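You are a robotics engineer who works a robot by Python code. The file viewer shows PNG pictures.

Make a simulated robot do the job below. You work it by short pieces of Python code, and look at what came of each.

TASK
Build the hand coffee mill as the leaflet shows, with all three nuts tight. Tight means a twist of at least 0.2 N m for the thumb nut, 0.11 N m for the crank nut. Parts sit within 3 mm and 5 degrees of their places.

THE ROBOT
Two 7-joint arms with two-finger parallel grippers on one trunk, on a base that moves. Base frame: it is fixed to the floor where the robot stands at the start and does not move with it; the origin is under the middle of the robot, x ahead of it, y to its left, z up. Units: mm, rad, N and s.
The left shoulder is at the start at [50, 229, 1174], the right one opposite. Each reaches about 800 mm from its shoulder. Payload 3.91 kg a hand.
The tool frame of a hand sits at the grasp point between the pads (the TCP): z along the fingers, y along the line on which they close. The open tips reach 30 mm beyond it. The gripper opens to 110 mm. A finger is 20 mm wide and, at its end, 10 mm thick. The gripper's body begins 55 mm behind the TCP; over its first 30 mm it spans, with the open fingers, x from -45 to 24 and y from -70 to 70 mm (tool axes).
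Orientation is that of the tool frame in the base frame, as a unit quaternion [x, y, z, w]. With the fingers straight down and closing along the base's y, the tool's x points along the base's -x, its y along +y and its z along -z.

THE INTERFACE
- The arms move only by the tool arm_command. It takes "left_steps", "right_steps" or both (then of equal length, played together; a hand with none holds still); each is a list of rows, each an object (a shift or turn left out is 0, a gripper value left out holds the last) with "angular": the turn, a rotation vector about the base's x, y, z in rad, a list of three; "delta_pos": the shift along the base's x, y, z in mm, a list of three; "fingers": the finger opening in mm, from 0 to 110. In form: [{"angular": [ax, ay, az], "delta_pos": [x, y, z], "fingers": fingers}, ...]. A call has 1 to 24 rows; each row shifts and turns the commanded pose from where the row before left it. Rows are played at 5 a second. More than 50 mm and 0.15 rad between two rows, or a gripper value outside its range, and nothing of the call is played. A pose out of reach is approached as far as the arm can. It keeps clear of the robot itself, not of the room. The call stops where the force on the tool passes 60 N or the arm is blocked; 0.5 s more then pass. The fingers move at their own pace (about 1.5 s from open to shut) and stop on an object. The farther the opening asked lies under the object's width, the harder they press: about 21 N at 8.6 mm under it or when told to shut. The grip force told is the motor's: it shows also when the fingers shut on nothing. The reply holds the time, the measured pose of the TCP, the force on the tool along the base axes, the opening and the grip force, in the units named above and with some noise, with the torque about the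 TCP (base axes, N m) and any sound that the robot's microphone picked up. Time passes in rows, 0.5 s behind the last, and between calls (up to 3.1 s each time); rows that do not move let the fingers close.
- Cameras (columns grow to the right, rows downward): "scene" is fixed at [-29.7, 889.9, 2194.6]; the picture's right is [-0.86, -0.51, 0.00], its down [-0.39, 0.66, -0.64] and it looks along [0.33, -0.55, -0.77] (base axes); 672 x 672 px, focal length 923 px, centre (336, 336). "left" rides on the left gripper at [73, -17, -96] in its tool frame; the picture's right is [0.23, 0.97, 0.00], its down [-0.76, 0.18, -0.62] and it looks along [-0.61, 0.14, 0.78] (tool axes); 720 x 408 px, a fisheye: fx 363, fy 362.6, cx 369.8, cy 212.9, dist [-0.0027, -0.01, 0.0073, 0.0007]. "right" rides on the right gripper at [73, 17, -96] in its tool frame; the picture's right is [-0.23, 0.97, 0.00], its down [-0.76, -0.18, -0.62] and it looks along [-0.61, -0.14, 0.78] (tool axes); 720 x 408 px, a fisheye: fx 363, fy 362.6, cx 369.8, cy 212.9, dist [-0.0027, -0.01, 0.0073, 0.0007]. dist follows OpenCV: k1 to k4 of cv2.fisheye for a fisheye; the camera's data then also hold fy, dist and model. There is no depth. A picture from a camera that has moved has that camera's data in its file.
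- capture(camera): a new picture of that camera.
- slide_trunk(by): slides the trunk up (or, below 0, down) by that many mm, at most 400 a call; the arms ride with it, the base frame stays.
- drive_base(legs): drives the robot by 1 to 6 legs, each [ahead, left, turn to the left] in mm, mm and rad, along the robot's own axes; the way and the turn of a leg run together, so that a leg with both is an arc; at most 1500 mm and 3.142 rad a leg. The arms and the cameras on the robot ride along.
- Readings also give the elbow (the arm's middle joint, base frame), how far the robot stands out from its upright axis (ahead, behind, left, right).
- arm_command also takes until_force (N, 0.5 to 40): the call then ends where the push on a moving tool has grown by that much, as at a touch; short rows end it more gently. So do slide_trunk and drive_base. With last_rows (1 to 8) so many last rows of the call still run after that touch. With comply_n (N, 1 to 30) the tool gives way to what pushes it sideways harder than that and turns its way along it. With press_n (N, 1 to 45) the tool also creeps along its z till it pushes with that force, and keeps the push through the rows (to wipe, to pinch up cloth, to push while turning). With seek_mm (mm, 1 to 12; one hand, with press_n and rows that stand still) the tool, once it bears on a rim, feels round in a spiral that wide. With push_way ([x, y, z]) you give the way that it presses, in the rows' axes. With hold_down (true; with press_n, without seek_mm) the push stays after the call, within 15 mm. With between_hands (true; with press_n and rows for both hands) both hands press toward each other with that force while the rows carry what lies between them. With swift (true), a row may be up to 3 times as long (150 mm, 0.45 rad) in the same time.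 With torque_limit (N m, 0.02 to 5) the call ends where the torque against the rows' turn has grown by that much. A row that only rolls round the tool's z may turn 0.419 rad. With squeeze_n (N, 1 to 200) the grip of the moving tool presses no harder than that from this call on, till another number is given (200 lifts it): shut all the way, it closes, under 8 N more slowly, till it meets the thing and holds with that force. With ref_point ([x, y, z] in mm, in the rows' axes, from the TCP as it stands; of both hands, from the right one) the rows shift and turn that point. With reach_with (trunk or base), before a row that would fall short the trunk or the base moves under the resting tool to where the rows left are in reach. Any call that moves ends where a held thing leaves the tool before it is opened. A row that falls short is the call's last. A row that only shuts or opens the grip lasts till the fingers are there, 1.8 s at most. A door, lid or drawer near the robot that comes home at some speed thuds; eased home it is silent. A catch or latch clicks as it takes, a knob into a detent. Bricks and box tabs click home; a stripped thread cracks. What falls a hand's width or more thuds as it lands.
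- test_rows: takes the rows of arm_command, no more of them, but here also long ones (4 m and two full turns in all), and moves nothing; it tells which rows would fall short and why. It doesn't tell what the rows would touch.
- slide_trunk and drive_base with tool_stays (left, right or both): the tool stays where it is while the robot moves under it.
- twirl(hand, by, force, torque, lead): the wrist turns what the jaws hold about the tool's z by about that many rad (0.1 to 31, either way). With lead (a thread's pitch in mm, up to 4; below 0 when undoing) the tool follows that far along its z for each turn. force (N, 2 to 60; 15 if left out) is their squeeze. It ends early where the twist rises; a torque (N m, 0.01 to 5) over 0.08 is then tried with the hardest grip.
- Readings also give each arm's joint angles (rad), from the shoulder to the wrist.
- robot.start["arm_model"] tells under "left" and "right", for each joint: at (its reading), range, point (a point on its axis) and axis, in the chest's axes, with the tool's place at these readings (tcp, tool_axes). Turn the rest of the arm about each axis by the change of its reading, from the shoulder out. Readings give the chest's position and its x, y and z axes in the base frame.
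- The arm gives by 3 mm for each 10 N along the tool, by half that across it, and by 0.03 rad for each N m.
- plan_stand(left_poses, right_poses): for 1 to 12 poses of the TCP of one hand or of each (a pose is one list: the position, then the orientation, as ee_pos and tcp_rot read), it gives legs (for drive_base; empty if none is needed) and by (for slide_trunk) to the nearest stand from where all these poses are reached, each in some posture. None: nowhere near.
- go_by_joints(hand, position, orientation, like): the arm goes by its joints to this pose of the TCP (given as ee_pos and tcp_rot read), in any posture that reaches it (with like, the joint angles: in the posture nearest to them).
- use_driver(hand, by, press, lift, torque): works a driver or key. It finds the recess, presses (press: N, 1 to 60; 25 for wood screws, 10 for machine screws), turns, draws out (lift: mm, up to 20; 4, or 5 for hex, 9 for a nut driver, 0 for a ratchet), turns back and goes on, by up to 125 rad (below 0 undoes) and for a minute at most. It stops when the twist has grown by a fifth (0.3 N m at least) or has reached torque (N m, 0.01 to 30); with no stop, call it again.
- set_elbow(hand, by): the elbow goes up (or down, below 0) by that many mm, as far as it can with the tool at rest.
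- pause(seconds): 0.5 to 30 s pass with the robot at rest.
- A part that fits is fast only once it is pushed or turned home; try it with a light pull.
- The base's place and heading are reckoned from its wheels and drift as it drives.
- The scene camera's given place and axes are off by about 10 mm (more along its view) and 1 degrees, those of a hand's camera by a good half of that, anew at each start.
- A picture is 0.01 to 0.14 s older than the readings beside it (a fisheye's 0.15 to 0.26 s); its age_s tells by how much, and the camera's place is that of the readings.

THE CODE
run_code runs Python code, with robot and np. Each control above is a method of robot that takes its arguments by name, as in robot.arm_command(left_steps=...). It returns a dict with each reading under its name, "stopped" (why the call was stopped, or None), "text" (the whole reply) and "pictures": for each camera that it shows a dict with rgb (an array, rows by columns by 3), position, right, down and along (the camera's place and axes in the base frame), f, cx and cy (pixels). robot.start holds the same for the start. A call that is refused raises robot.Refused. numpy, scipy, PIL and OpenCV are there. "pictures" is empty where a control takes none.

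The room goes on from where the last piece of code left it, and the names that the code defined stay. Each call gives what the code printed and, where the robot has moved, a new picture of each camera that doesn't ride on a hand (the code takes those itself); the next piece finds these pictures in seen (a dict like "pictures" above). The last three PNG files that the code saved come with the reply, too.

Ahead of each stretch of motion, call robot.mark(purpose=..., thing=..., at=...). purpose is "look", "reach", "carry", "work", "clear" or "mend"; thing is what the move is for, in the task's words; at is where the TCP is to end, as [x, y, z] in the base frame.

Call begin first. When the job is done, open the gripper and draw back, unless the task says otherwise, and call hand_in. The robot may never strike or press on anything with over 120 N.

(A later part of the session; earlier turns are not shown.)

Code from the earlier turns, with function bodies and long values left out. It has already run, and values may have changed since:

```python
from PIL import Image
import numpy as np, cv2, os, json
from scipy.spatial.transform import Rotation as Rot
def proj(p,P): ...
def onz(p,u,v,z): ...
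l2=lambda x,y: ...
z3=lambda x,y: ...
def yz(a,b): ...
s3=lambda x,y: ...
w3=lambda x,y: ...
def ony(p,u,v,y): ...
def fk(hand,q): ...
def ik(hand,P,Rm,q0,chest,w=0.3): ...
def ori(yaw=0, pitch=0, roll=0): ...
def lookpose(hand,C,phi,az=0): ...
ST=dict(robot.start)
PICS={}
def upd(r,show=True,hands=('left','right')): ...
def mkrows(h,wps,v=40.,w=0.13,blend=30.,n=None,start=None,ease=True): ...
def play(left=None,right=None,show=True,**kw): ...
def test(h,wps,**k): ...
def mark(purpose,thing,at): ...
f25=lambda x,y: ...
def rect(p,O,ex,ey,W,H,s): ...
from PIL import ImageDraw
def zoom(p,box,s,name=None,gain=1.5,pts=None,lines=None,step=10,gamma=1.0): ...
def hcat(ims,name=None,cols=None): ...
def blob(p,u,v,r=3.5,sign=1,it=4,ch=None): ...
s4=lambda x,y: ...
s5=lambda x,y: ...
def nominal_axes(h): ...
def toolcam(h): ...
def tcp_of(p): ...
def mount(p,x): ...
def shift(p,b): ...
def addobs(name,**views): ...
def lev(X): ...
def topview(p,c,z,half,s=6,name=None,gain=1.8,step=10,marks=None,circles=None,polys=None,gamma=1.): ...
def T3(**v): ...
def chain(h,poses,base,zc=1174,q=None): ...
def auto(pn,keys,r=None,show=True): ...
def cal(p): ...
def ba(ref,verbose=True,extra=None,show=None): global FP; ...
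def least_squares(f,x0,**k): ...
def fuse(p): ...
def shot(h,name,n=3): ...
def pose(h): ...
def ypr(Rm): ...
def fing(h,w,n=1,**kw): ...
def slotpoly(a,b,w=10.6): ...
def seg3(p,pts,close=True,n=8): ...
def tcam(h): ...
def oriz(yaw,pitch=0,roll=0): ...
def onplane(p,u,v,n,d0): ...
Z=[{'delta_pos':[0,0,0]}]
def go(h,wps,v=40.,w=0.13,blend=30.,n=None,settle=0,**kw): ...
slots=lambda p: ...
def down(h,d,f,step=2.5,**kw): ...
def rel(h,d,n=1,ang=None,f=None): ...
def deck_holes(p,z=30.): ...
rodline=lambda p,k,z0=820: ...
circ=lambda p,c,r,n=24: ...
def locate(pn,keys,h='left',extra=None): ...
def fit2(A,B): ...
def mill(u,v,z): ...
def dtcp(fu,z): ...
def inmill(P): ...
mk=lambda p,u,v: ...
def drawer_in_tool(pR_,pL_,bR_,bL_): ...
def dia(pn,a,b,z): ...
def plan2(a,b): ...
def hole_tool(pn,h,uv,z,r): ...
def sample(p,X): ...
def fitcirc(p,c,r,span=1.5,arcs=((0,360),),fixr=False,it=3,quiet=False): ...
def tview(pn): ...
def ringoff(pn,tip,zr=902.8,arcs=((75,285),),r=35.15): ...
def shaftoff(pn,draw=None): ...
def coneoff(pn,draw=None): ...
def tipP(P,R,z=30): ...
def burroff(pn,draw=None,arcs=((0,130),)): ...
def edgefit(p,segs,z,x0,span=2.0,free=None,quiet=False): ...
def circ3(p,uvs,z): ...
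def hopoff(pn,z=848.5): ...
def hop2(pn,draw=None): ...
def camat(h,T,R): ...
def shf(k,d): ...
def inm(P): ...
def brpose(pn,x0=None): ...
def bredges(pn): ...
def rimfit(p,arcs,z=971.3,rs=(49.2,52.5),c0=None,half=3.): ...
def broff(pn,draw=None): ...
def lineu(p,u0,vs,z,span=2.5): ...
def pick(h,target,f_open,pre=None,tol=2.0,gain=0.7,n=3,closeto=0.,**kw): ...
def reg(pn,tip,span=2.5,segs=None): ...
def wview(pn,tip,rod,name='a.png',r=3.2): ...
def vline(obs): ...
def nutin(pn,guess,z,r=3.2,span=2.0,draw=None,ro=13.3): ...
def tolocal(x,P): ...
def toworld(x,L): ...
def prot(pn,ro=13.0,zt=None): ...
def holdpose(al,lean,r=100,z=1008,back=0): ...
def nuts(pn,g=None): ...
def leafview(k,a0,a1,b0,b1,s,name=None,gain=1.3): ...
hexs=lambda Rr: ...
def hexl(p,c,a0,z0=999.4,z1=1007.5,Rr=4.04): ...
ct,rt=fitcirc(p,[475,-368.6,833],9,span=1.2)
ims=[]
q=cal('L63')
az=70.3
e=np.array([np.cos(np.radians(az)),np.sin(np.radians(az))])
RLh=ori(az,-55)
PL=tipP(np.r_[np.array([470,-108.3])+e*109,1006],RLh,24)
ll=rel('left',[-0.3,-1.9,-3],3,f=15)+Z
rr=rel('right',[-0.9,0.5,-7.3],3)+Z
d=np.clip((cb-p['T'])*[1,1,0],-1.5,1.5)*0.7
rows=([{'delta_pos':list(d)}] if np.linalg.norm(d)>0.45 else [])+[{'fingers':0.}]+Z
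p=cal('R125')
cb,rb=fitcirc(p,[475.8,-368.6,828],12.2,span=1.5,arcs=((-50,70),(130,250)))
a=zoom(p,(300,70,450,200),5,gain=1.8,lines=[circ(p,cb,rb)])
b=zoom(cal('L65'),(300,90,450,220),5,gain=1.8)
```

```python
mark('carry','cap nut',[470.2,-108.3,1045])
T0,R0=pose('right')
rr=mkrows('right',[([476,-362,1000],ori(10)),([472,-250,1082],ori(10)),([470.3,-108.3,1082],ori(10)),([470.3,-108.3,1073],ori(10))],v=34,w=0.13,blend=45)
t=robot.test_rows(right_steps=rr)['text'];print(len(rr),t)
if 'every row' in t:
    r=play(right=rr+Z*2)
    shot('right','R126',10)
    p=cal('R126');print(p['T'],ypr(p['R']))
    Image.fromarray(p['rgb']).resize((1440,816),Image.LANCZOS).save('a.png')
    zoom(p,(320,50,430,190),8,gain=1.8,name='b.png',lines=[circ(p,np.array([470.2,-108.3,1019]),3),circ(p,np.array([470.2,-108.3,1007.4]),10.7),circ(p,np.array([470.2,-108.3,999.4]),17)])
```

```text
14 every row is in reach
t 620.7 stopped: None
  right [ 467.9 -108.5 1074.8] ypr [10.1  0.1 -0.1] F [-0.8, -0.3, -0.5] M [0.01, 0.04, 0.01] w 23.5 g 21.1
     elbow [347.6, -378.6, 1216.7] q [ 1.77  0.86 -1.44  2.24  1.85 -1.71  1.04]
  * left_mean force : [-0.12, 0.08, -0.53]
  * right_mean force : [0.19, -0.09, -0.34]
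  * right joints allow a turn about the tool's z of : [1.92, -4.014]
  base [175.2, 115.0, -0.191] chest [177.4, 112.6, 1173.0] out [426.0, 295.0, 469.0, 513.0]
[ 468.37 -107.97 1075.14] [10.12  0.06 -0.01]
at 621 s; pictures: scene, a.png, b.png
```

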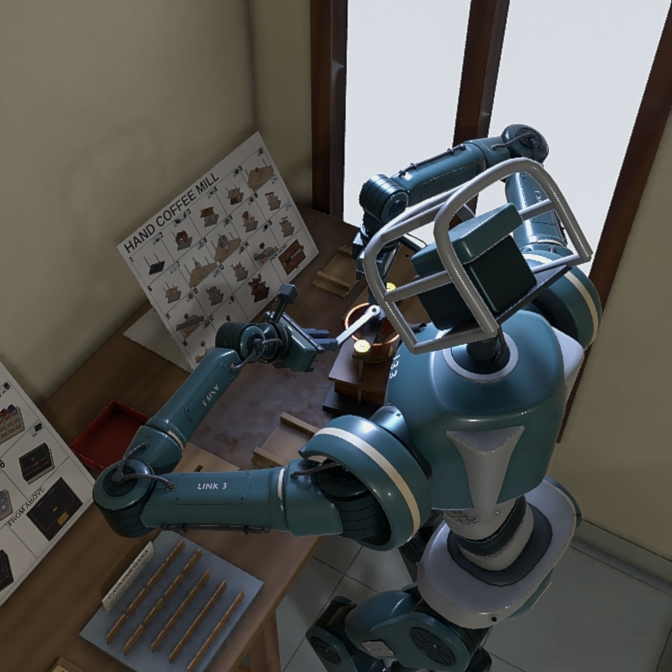

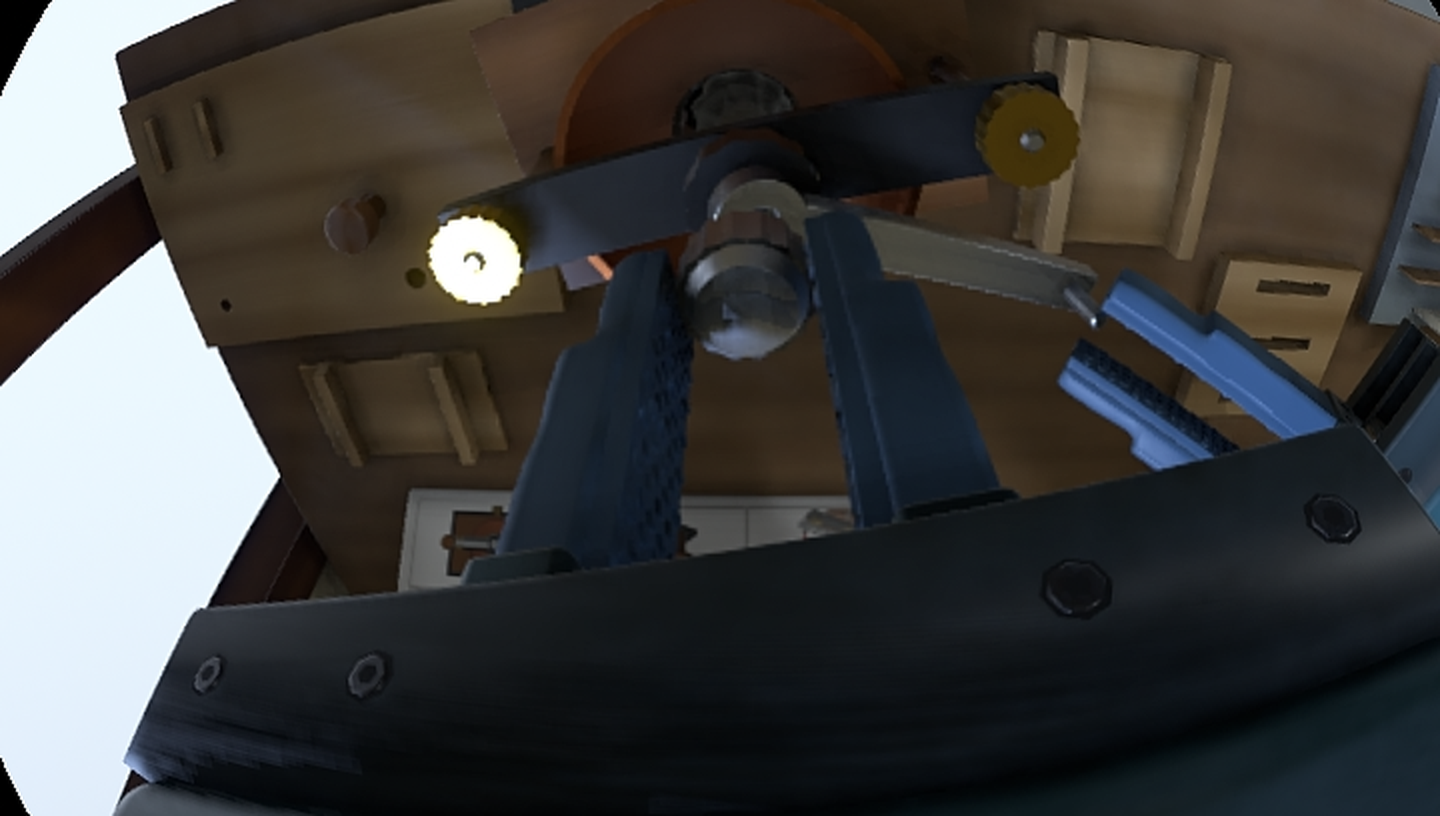

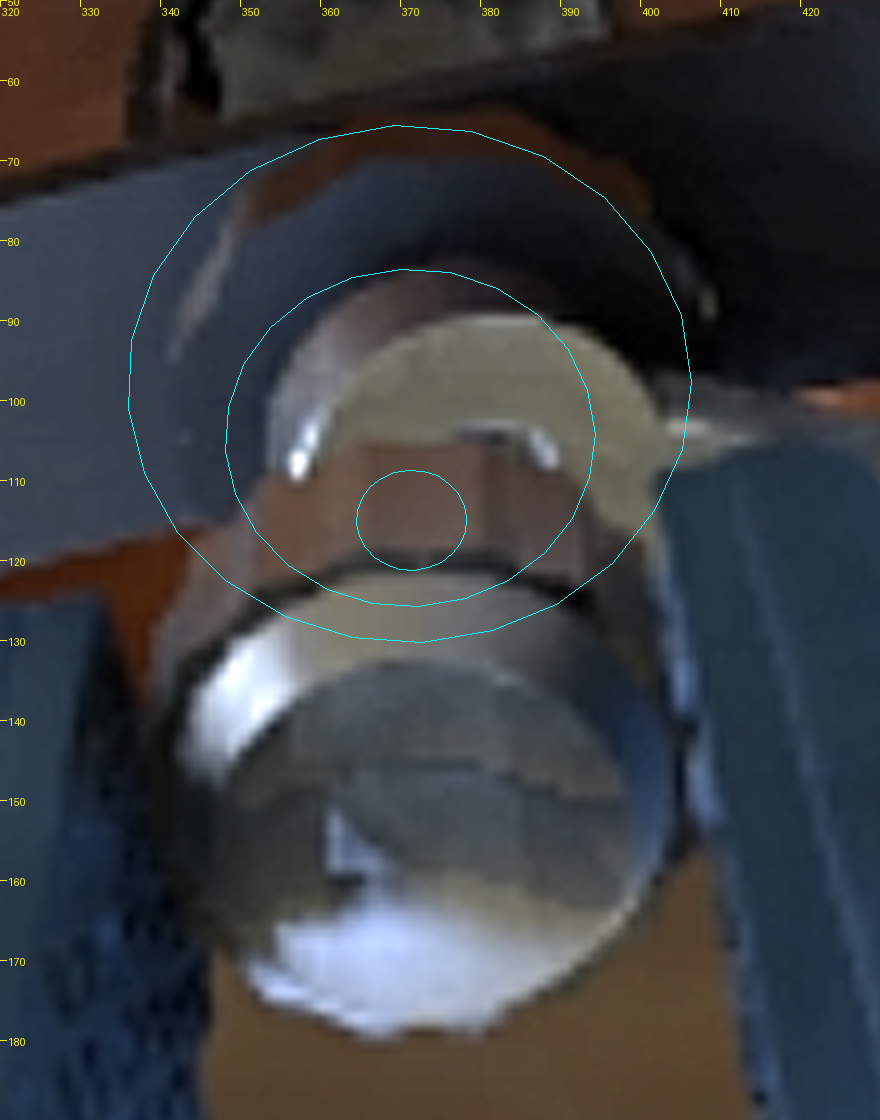

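```python
shot('left','L66',8);shot('scene','S15',6)
p=cal('R126');q=cal('L66');print(q['T'],ypr(q['R']))
x=nuts('R126');print(x)
a=zoom(p,(470,90,620,220),6,gain=1.8);b=zoom(q,(300,0,480,220),4,gain=1.8);hcat([a,b],'a.png')
zoom(PICS['S15'],(300,275,410,375),10,gain=1.6,name='b.png')
```

```text
[ 514.15   10.42 1017.18] [70.24 55.24  0.29]
nuts [ 484.32 -182.24] [456.59 -34.17] len 150.64 yaw 10.61
[ 470.45 -108.21    0.19]
at 621 s; pictures: a.png, b.png
```

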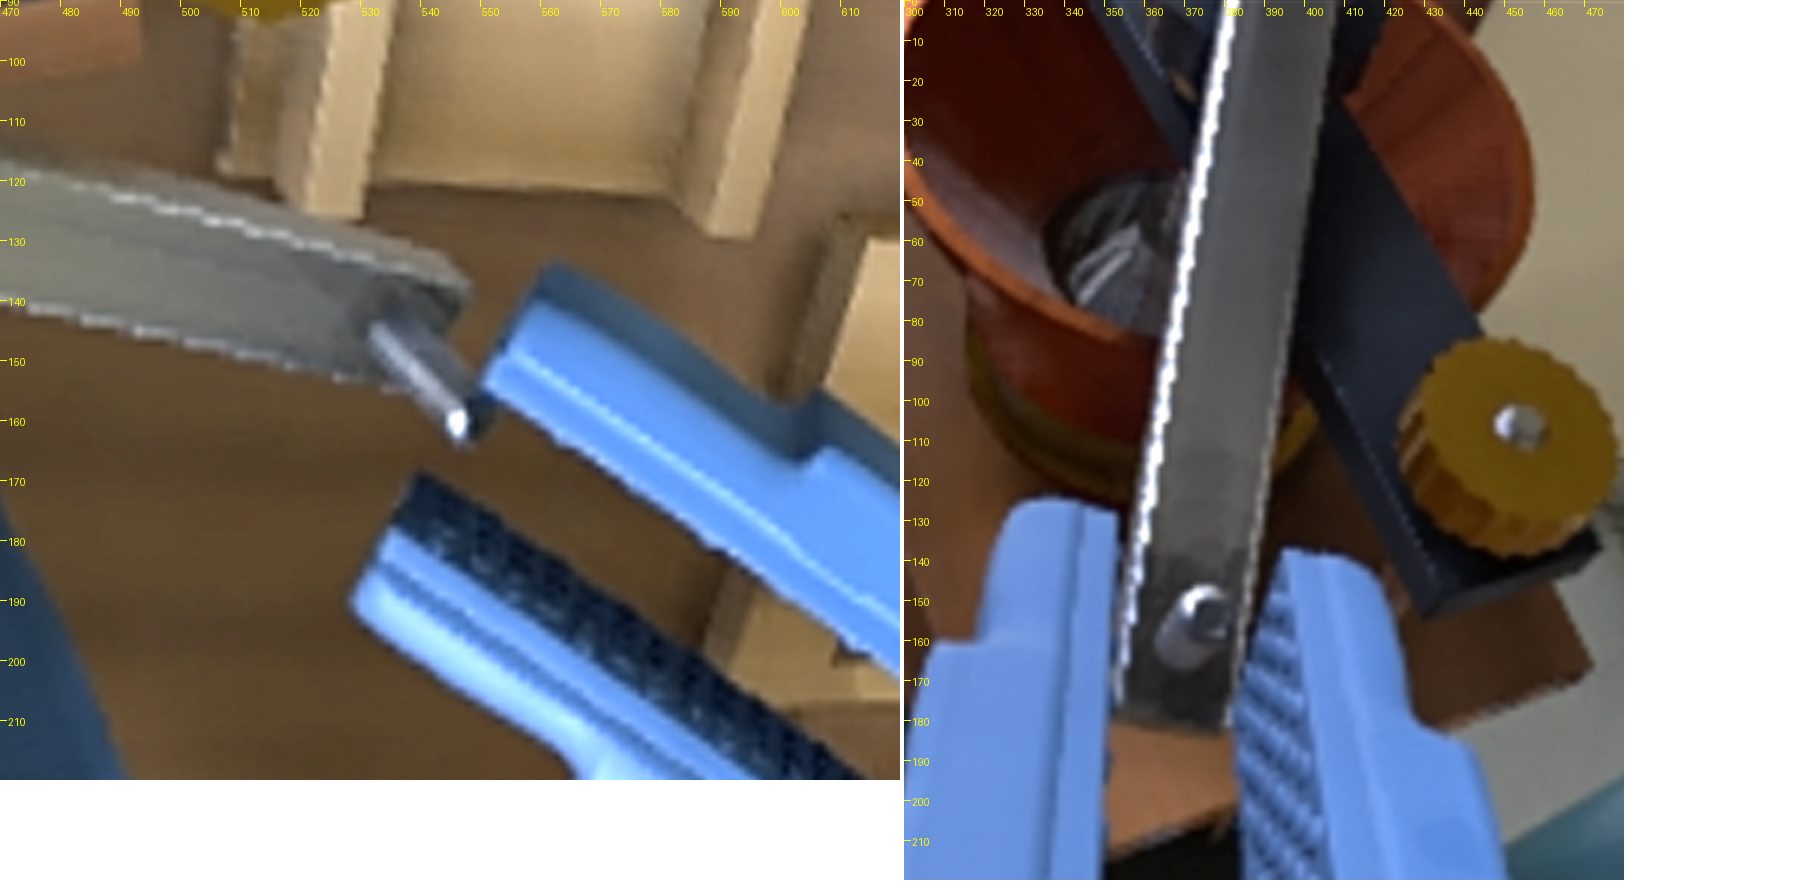

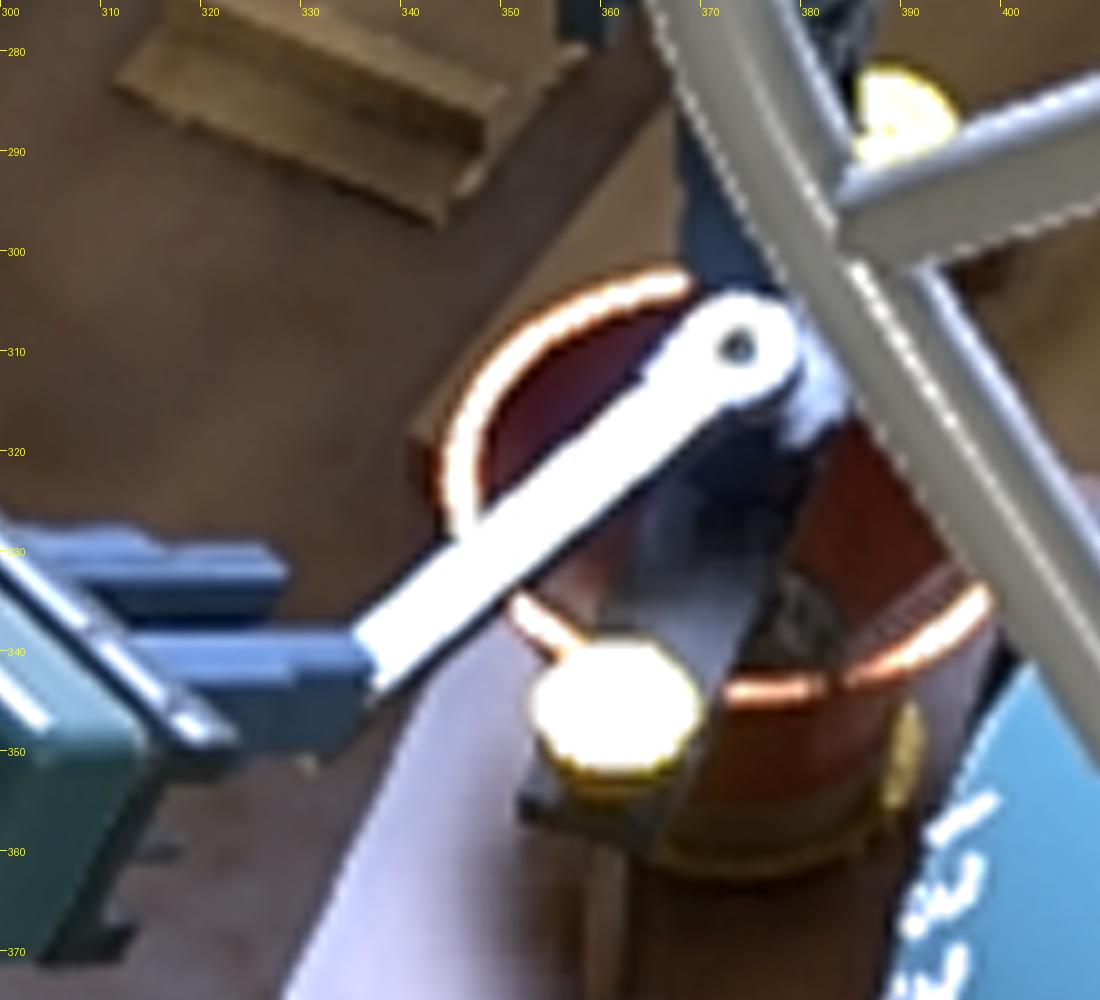

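```python
print('pin top',T3(R126=(547.6,161.3),L66=(376.3,153)))
print('pin foot',T3(R126=(533.5,144),L66=(369.5,161.5)))
print('end corner',T3(R126=(548,139),L66=(381.3,183)))
print('left nut rod',T3(R126=(516,70),L66=(454.3,106.3)))
print('pin top L63/L66',T3(R126=(547.6,161.3),L63=(360.3,138.8)))
p=cal('R126')
for z in (1005,1007.4,1010):
    c,r_=fitcirc(p,[473,-104,z],10.6,span=2,arcs=((100,260),));
cK,rK=fitcirc(p,[471.5,-106,999.4],17,span=1.5,arcs=((110,290),))
zoom(p,(330,55,420,125),12,gain=2.2,name='a.png',lines=[circ(p,cK,rK),circ(p,c,r_)])
q=cal('L63');zoom(q,(340,0,430,50),12,gain=2.5,name='b.png')
print(onz(q,385,-1,1008))
```

```text
pin top (array([ 504.3,  -11.1, 1004.4]), [0.7, 0.7])
pin foot (array([502.6, -14.1, 988. ]), [0.4, 0.4])
end corner (array([499.5,  -4.2, 986.9]), [0.6, 0.6])
left nut rod (array([456.5, -34.8, 994.1]), [0.0, 0.0])
pin top L63/L66 (array([ 504.7,  -11. , 1003.9]), [0.6, 0.6])
circle [ 473.72 -103.42 1005.  ] r 10.54 n 40 med 0.06
circle [ 472.82 -103.52 1007.4 ] r 10.48 n 40 med 0.06
circle [ 471.73 -103.56 1010.  ] r 10.31 n 40 med 0.07
circle [ 472.14 -105.22  999.4 ] r 17.10 n 45 med 0.16
[ 470.98 -107.6  1008.  ]
at 621 s; pictures: a.png, b.png
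```

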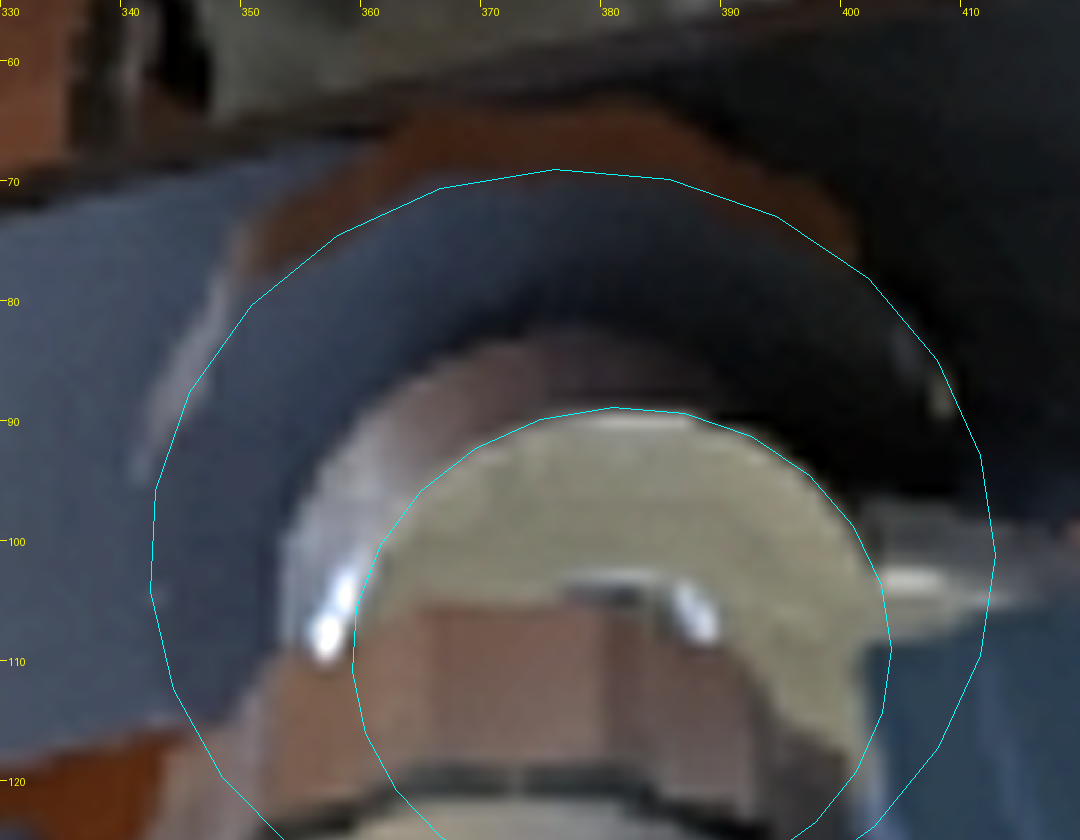

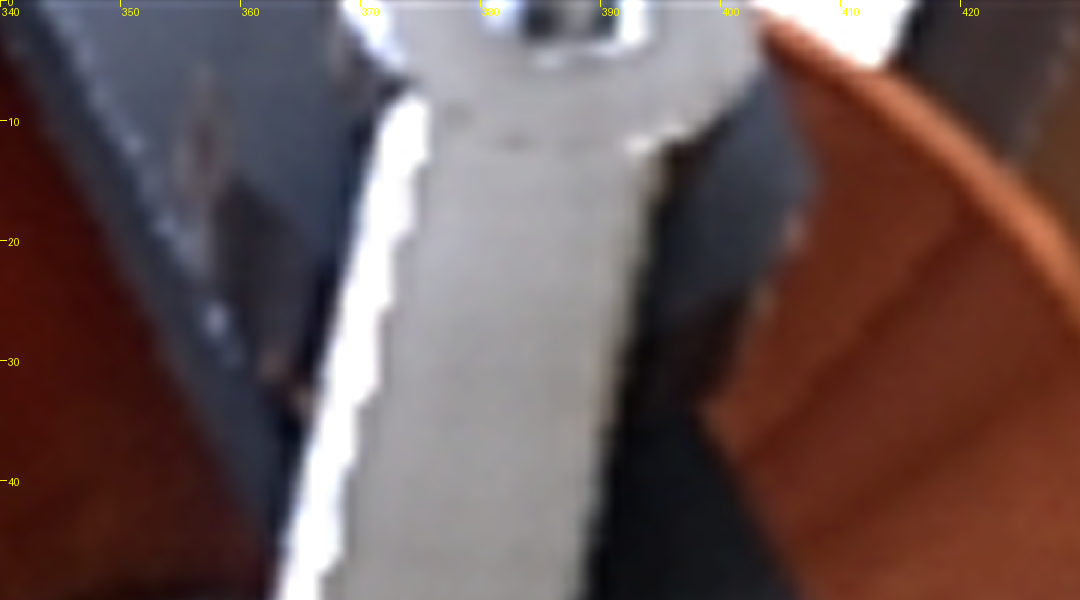

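```python
S0=np.array([470.2,-108.3,985.])
ims=[];
for k in ['L%d'%i for i in range(44,67)]+['R%d'%i for i in list(range(58,107,3))]:
    try:
        q=cal(k);g=proj(q,S0);dist=np.linalg.norm(q['position']-S0)
    except Exception as e: continue
    if 10<g[0]<710 and -10<g[1]<300 and dist<420:
        h=363*32/dist
        im=zoom(q,(g[0]-h,g[1]-h,g[0]+h,g[1]+h),120/h,gain=2.2,step=0).resize((240,240));ImageDraw.Draw(im).text((2,2),k,fill='yellow');ims.append(im)
print(len(ims));hcat(ims[:40],'a.png',cols=8)
```

```text
29
at 621 s; pictures: a.png
```

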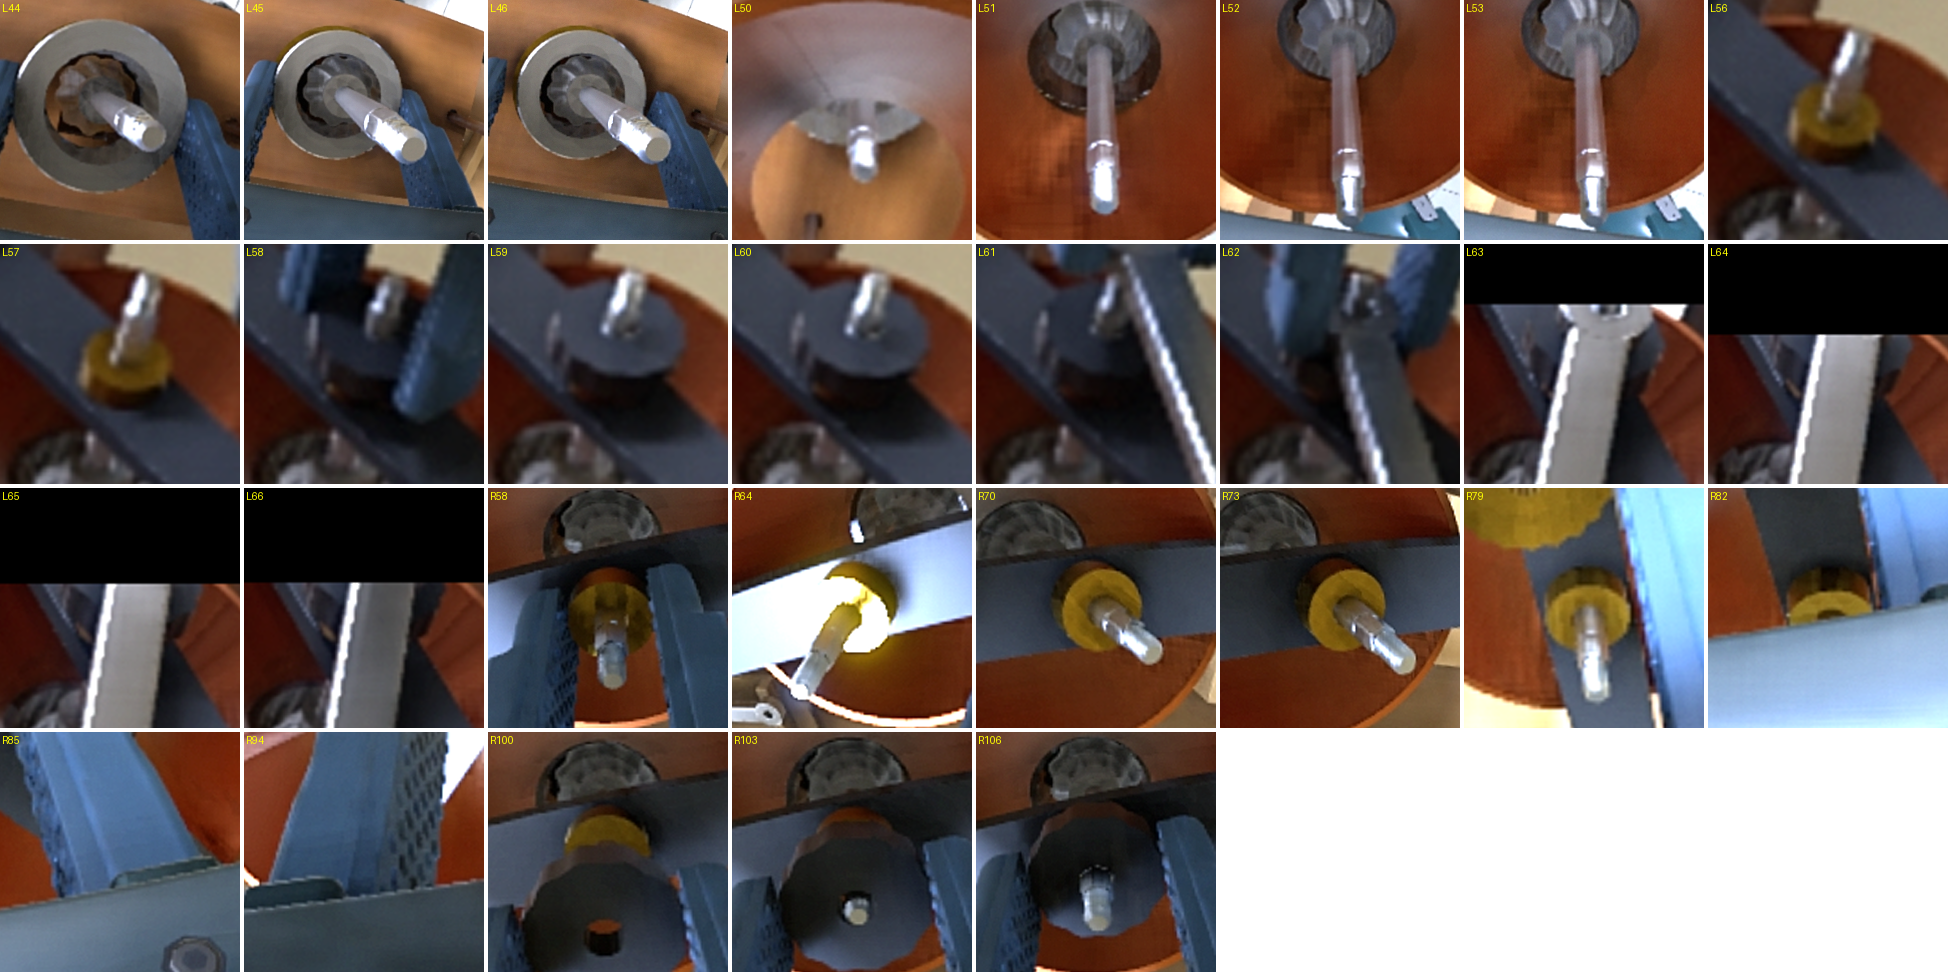

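```python
ims=[]
for i in range(42,63):
    k='R%d'%i;im=zoom(PICS[k],(300,40,450,200),1.8,gain=1.8,step=0);ImageDraw.Draw(im).text((2,2),k+' %s'%PICS[k]['T'].round(0),fill='yellow');ims.append(im)
hcat(ims,'a.png',cols=7)
```

```text
at 621 s; pictures: a.png
```

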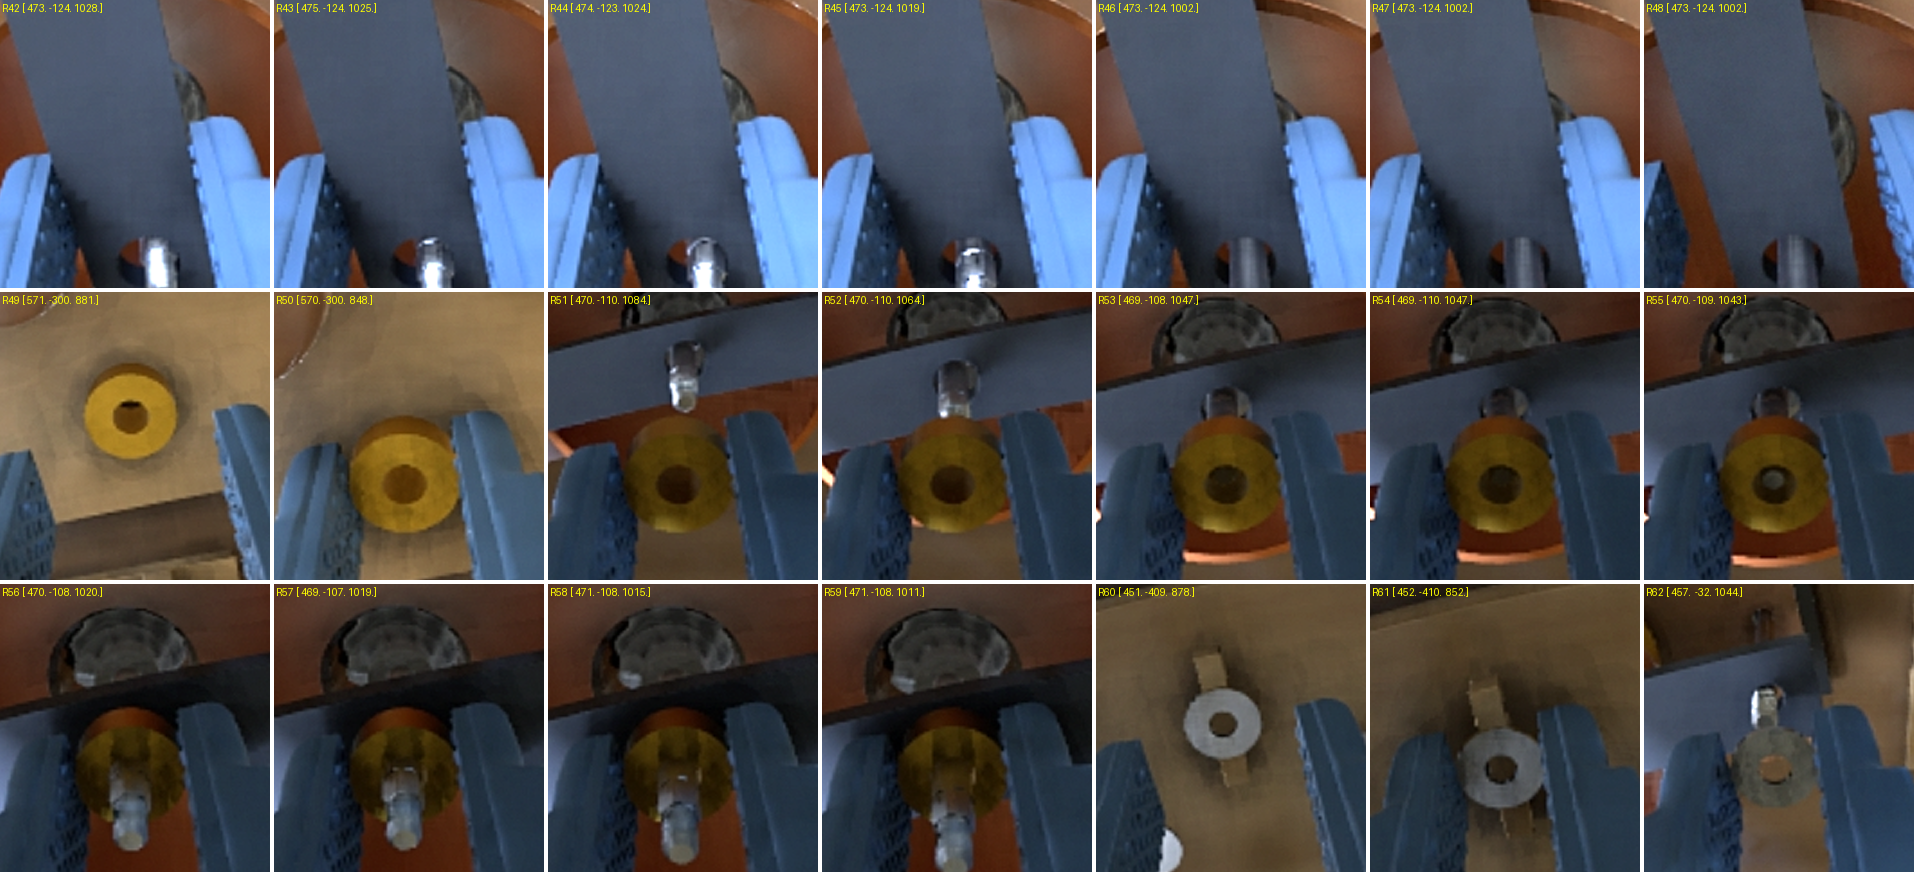

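```python
def crankpts(H,az,tilt,roll=0):
    Rm=Rot.from_euler('z',az,degrees=True)*Rot.from_euler('y',tilt,degrees=True)*Rot.from_euler('x',roll,degrees=True)
    a=np.radians(np.arange(0,361,10));C=lambda r,x,z:np.stack([x+r*np.cos(a),r*np.sin(a),np.full(a.shape,z)],1)
    s=np.linspace(9,108,14)
    L=[C(10.5,0,0),C(10.5,0,-8),np.r_[np.stack([s,0*s+6.3,0*s],1),np.stack([s[::-1],0*s-6.3,0*s],1)],C(2.3,100,0),C(2.3,100,16.5)]
    return [Rm.apply(l)+H for l in L]
H=np.array([471.5,-104.8,1008.6])
def ov(k,box,s,H,az,tilt,ring=(470.2,-108.3)):
    q=cal(k);return zoom(q,box,s,gain=2.2,lines=[proj(q,l) for l in crankpts(H,az,tilt)]+[circ(q,np.r_[ring,999.4],16.8),circ(q,np.r_[ring,990.7],16.8)])
ov('R126',(330,55,570,175),7,H,71,11.5).save('a.png')
a=ov('L63',(325,0,425,175),6,H,71,11.5);b=ov('L66',(335,0,435,195),5.4,H,71,11.5);c=ov('L62',(335,10,415,145),7.5,np.array([469.7,-108.2,1007.4]),71.4,0);hcat([a,b,c],'b.png')
```

```text
at 621 s; pictures: a.png, b.png
```

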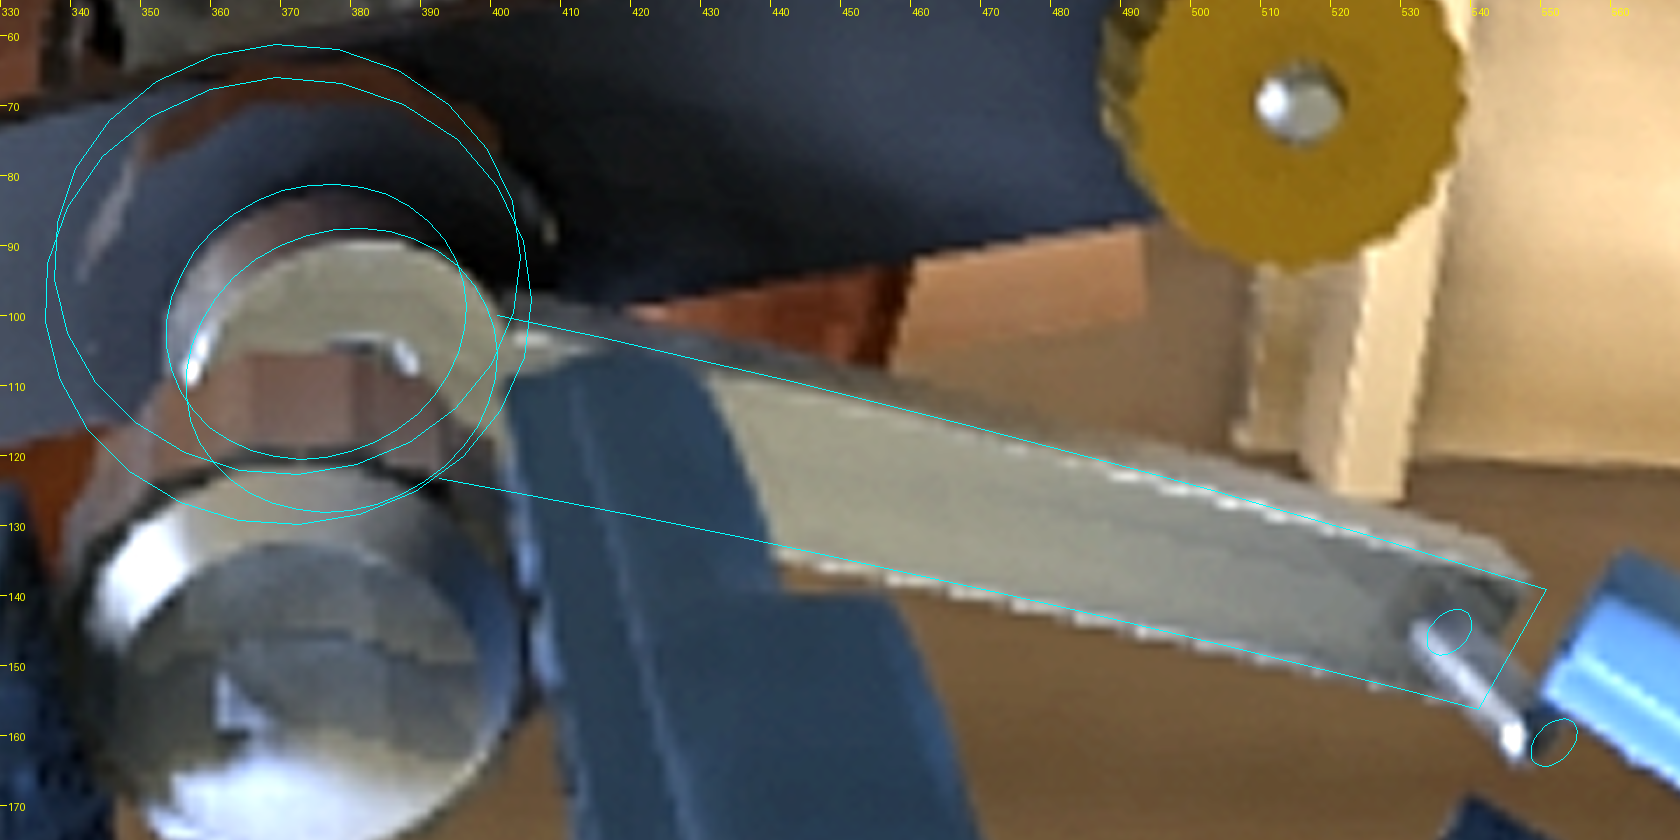

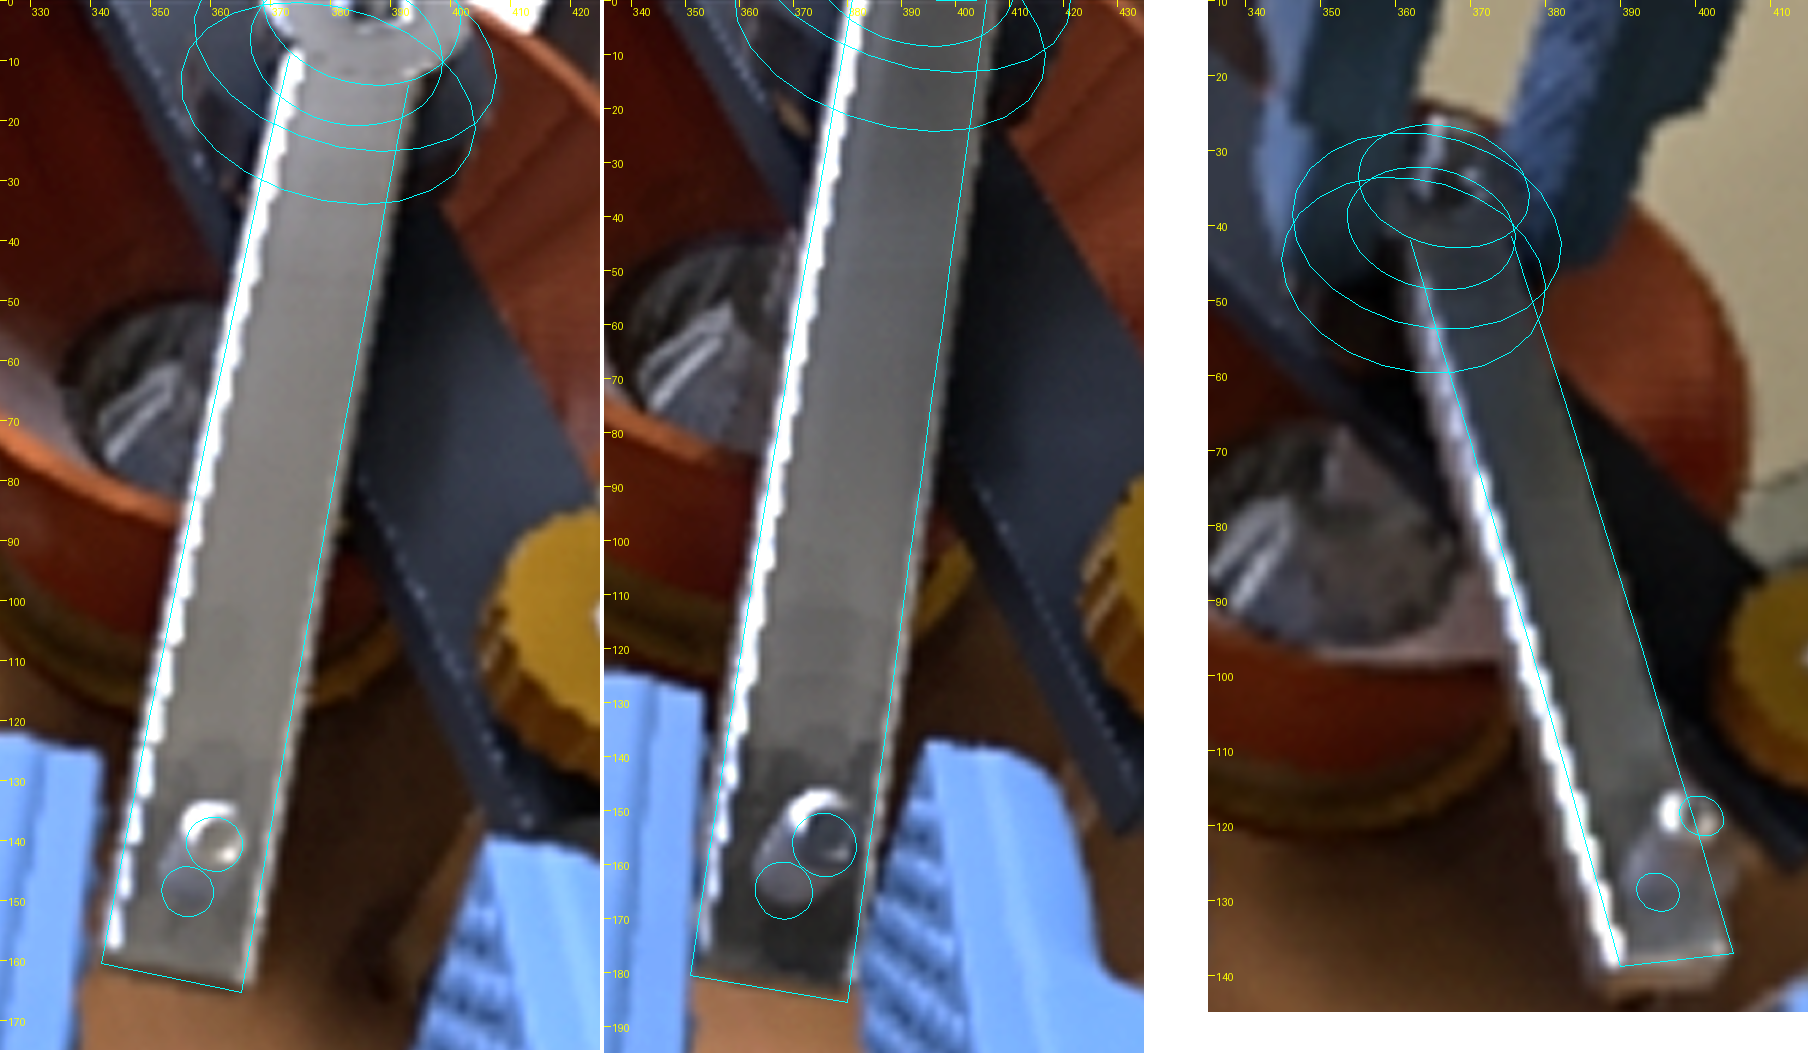

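```python
H0=np.array([471.7,-104.8,1008.8]);AZ=71.3;TL=12.0
Rc0=Rot.from_euler('z',AZ,degrees=True)*Rot.from_euler('y',TL,degrees=True)
cpt=H0+Rc0.apply([100,0,-2.4]);RLh=ori(AZ,-55);PL=tipP(cpt,RLh,22);print(cpt,PL)
mark('mend','crank',PL)
T0,R0=pose('left');n_=np.array([-np.sin(np.radians(AZ)),np.cos(np.radians(AZ)),0]);lat=n_*((PL-T0)@n_);print(T0,lat)
rows=[{'delta_pos':list(lat),'angular':list((RLh*R0.inv()).as_rotvec()),'fingers':22.}]+rel('left',PL-T0-lat,5)
r=play(left=rows+Z*2,until_force=3.)
shot('left','L67',6);shot('right','R127',6)
a=ov('R127',(480,90,620,220),6,H0,AZ,TL);b=ov('L67',(320,90,435,220),6,H0,AZ,TL);hcat([a,b],'a.png');print(PICS['L67']['T'])
```

```text
[502.9  -12.62 985.66] [508.68   4.45 998.28]
[ 514.15   10.42 1017.18] [-3.09  1.05  0.  ]
t 622.5 stopped: None
  left [508.4   6.1 998.9] ypr [71.2 54.9 -0.1] F [-0.1, 0.5, -0.7] M [0.05, 0.02, -0.01] w 21.5 g 0.1
     elbow [545.9, 454.0, 1103.9] q [ 1.29  0.66 -1.49  2.08 -1.42  0.7  -0.48]
  * left_mean force : [-0.09, 0.18, -0.3]
  * right_mean force : [0.11, -0.3, -0.11]
  * left joints allow a turn about the tool's z of : [2.443, -5.585]
  base [175.2, 115.0, -0.191] chest [177.5, 112.6, 1173.0] out [415.0, 295.0, 464.0, 513.0]
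[507.78   5.2  999.18]
at 623 s; pictures: scene, a.png
```

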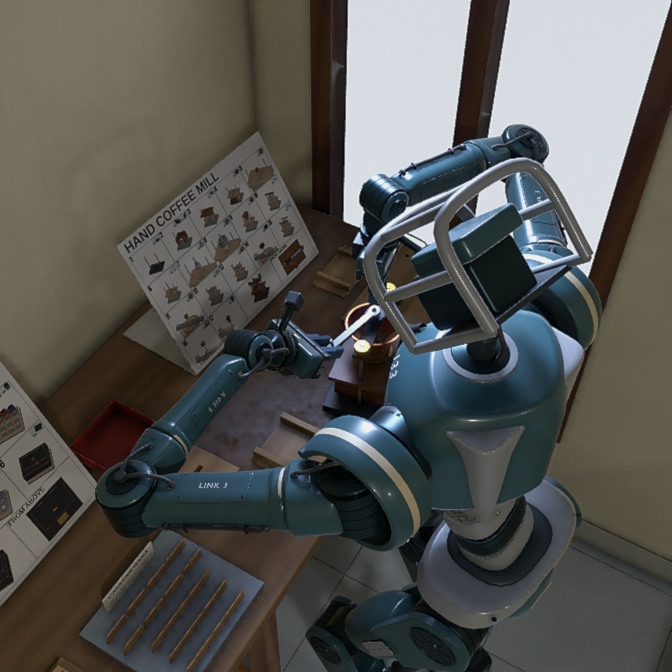

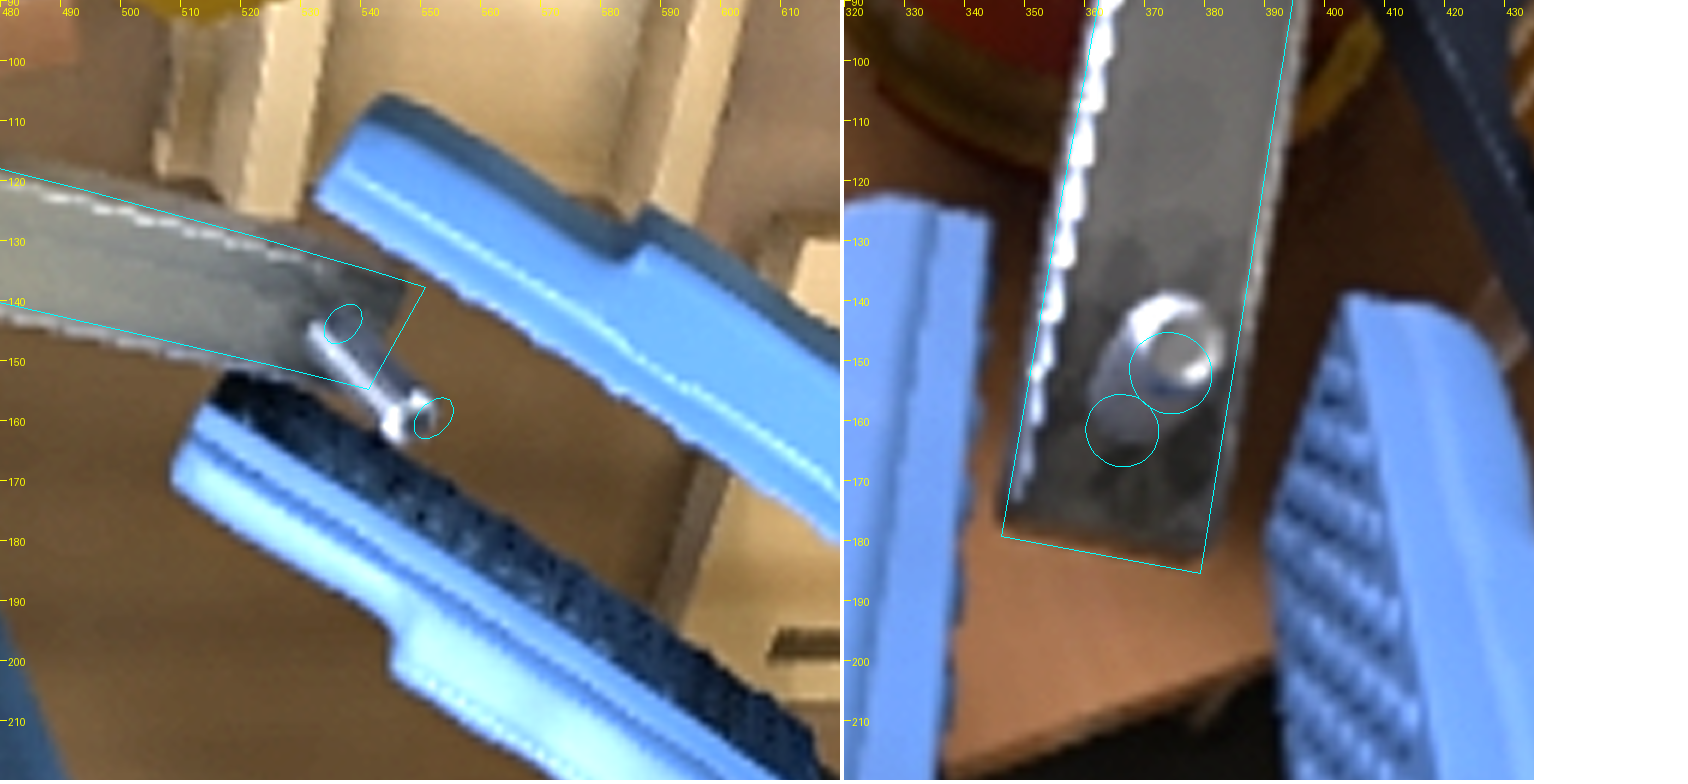

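```python
r=play(left=[{'fingers':0.}]+Z*2,squeeze_n=9.)
T0,R0=pose('left')
H1=np.array([470.3,-108.1,1007.4]);Rc1=Rot.from_euler('z',AZ,degrees=True)
dR=Rc1*Rc0.inv();T1=H1+dR.apply(T0-H0);print(T0,T1,ypr(dR*R0))
mark('mend','crank',T1)
r=play(left=mkrows('left',[(T1,dR*R0)],n=6)+Z*3)
shot('left','L68',6);shot('right','R128',8)
ov('R128',(330,55,600,215),6,H1,AZ,0).save('a.png');ov('L68',(320,0,435,220),4,H1,AZ,0).save('b.png');print(PICS['L68']['T'])
```

```text
t 623.9 stopped: None
  left [508.4   6.1 998.9] ypr [71.2 54.9 -0.1] F [-0.8, -0.6, 0.9] M [-0.04, 0.03, -0.01] w 13.9 g 8.1
     elbow [545.9, 454.0, 1103.9] q [ 1.29  0.66 -1.49  2.08 -1.42  0.7  -0.48]
  * left_mean force : [0.12, 0.04, 0.09]
  * right_mean force : [-0.05, -0.22, -0.51]
  * left joints allow a turn about the tool's z of : [2.443, -5.585]
  base [175.2, 115.0, -0.191] chest [177.5, 112.6, 1173.0] out [415.0, 295.0, 464.0, 513.0]
[507.82   5.25 999.18] [ 506.25    1.45 1022.07] [71.26 42.88 -0.03]
t 625.8 stopped: None
  left [ 507.2    1.8 1020.5] ypr [71.1 42.8 -0.2] F [0.2, 0.1, -1.2] M [0.07, -0.03, -0.01] w 13.7 g 7.7
     elbow [564.8, 424.2, 1149.8] q [ 1.47  0.57 -1.51  2.07 -1.46  0.89 -0.27]
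  * left_mean force : [0.08, -0.01, -1.16]
  * right_mean force : [0.05, 0.32, -0.53]
  * left joints allow a turn about the tool's z of : [2.618, -3.316]
  base [175.2, 115.0, -0.191] chest [177.5, 112.5, 1173.0] out [413.0, 295.0, 437.0, 513.0]
[ 507.81    2.1  1020.46]
at 626 s; pictures: scene, a.png, b.png
```

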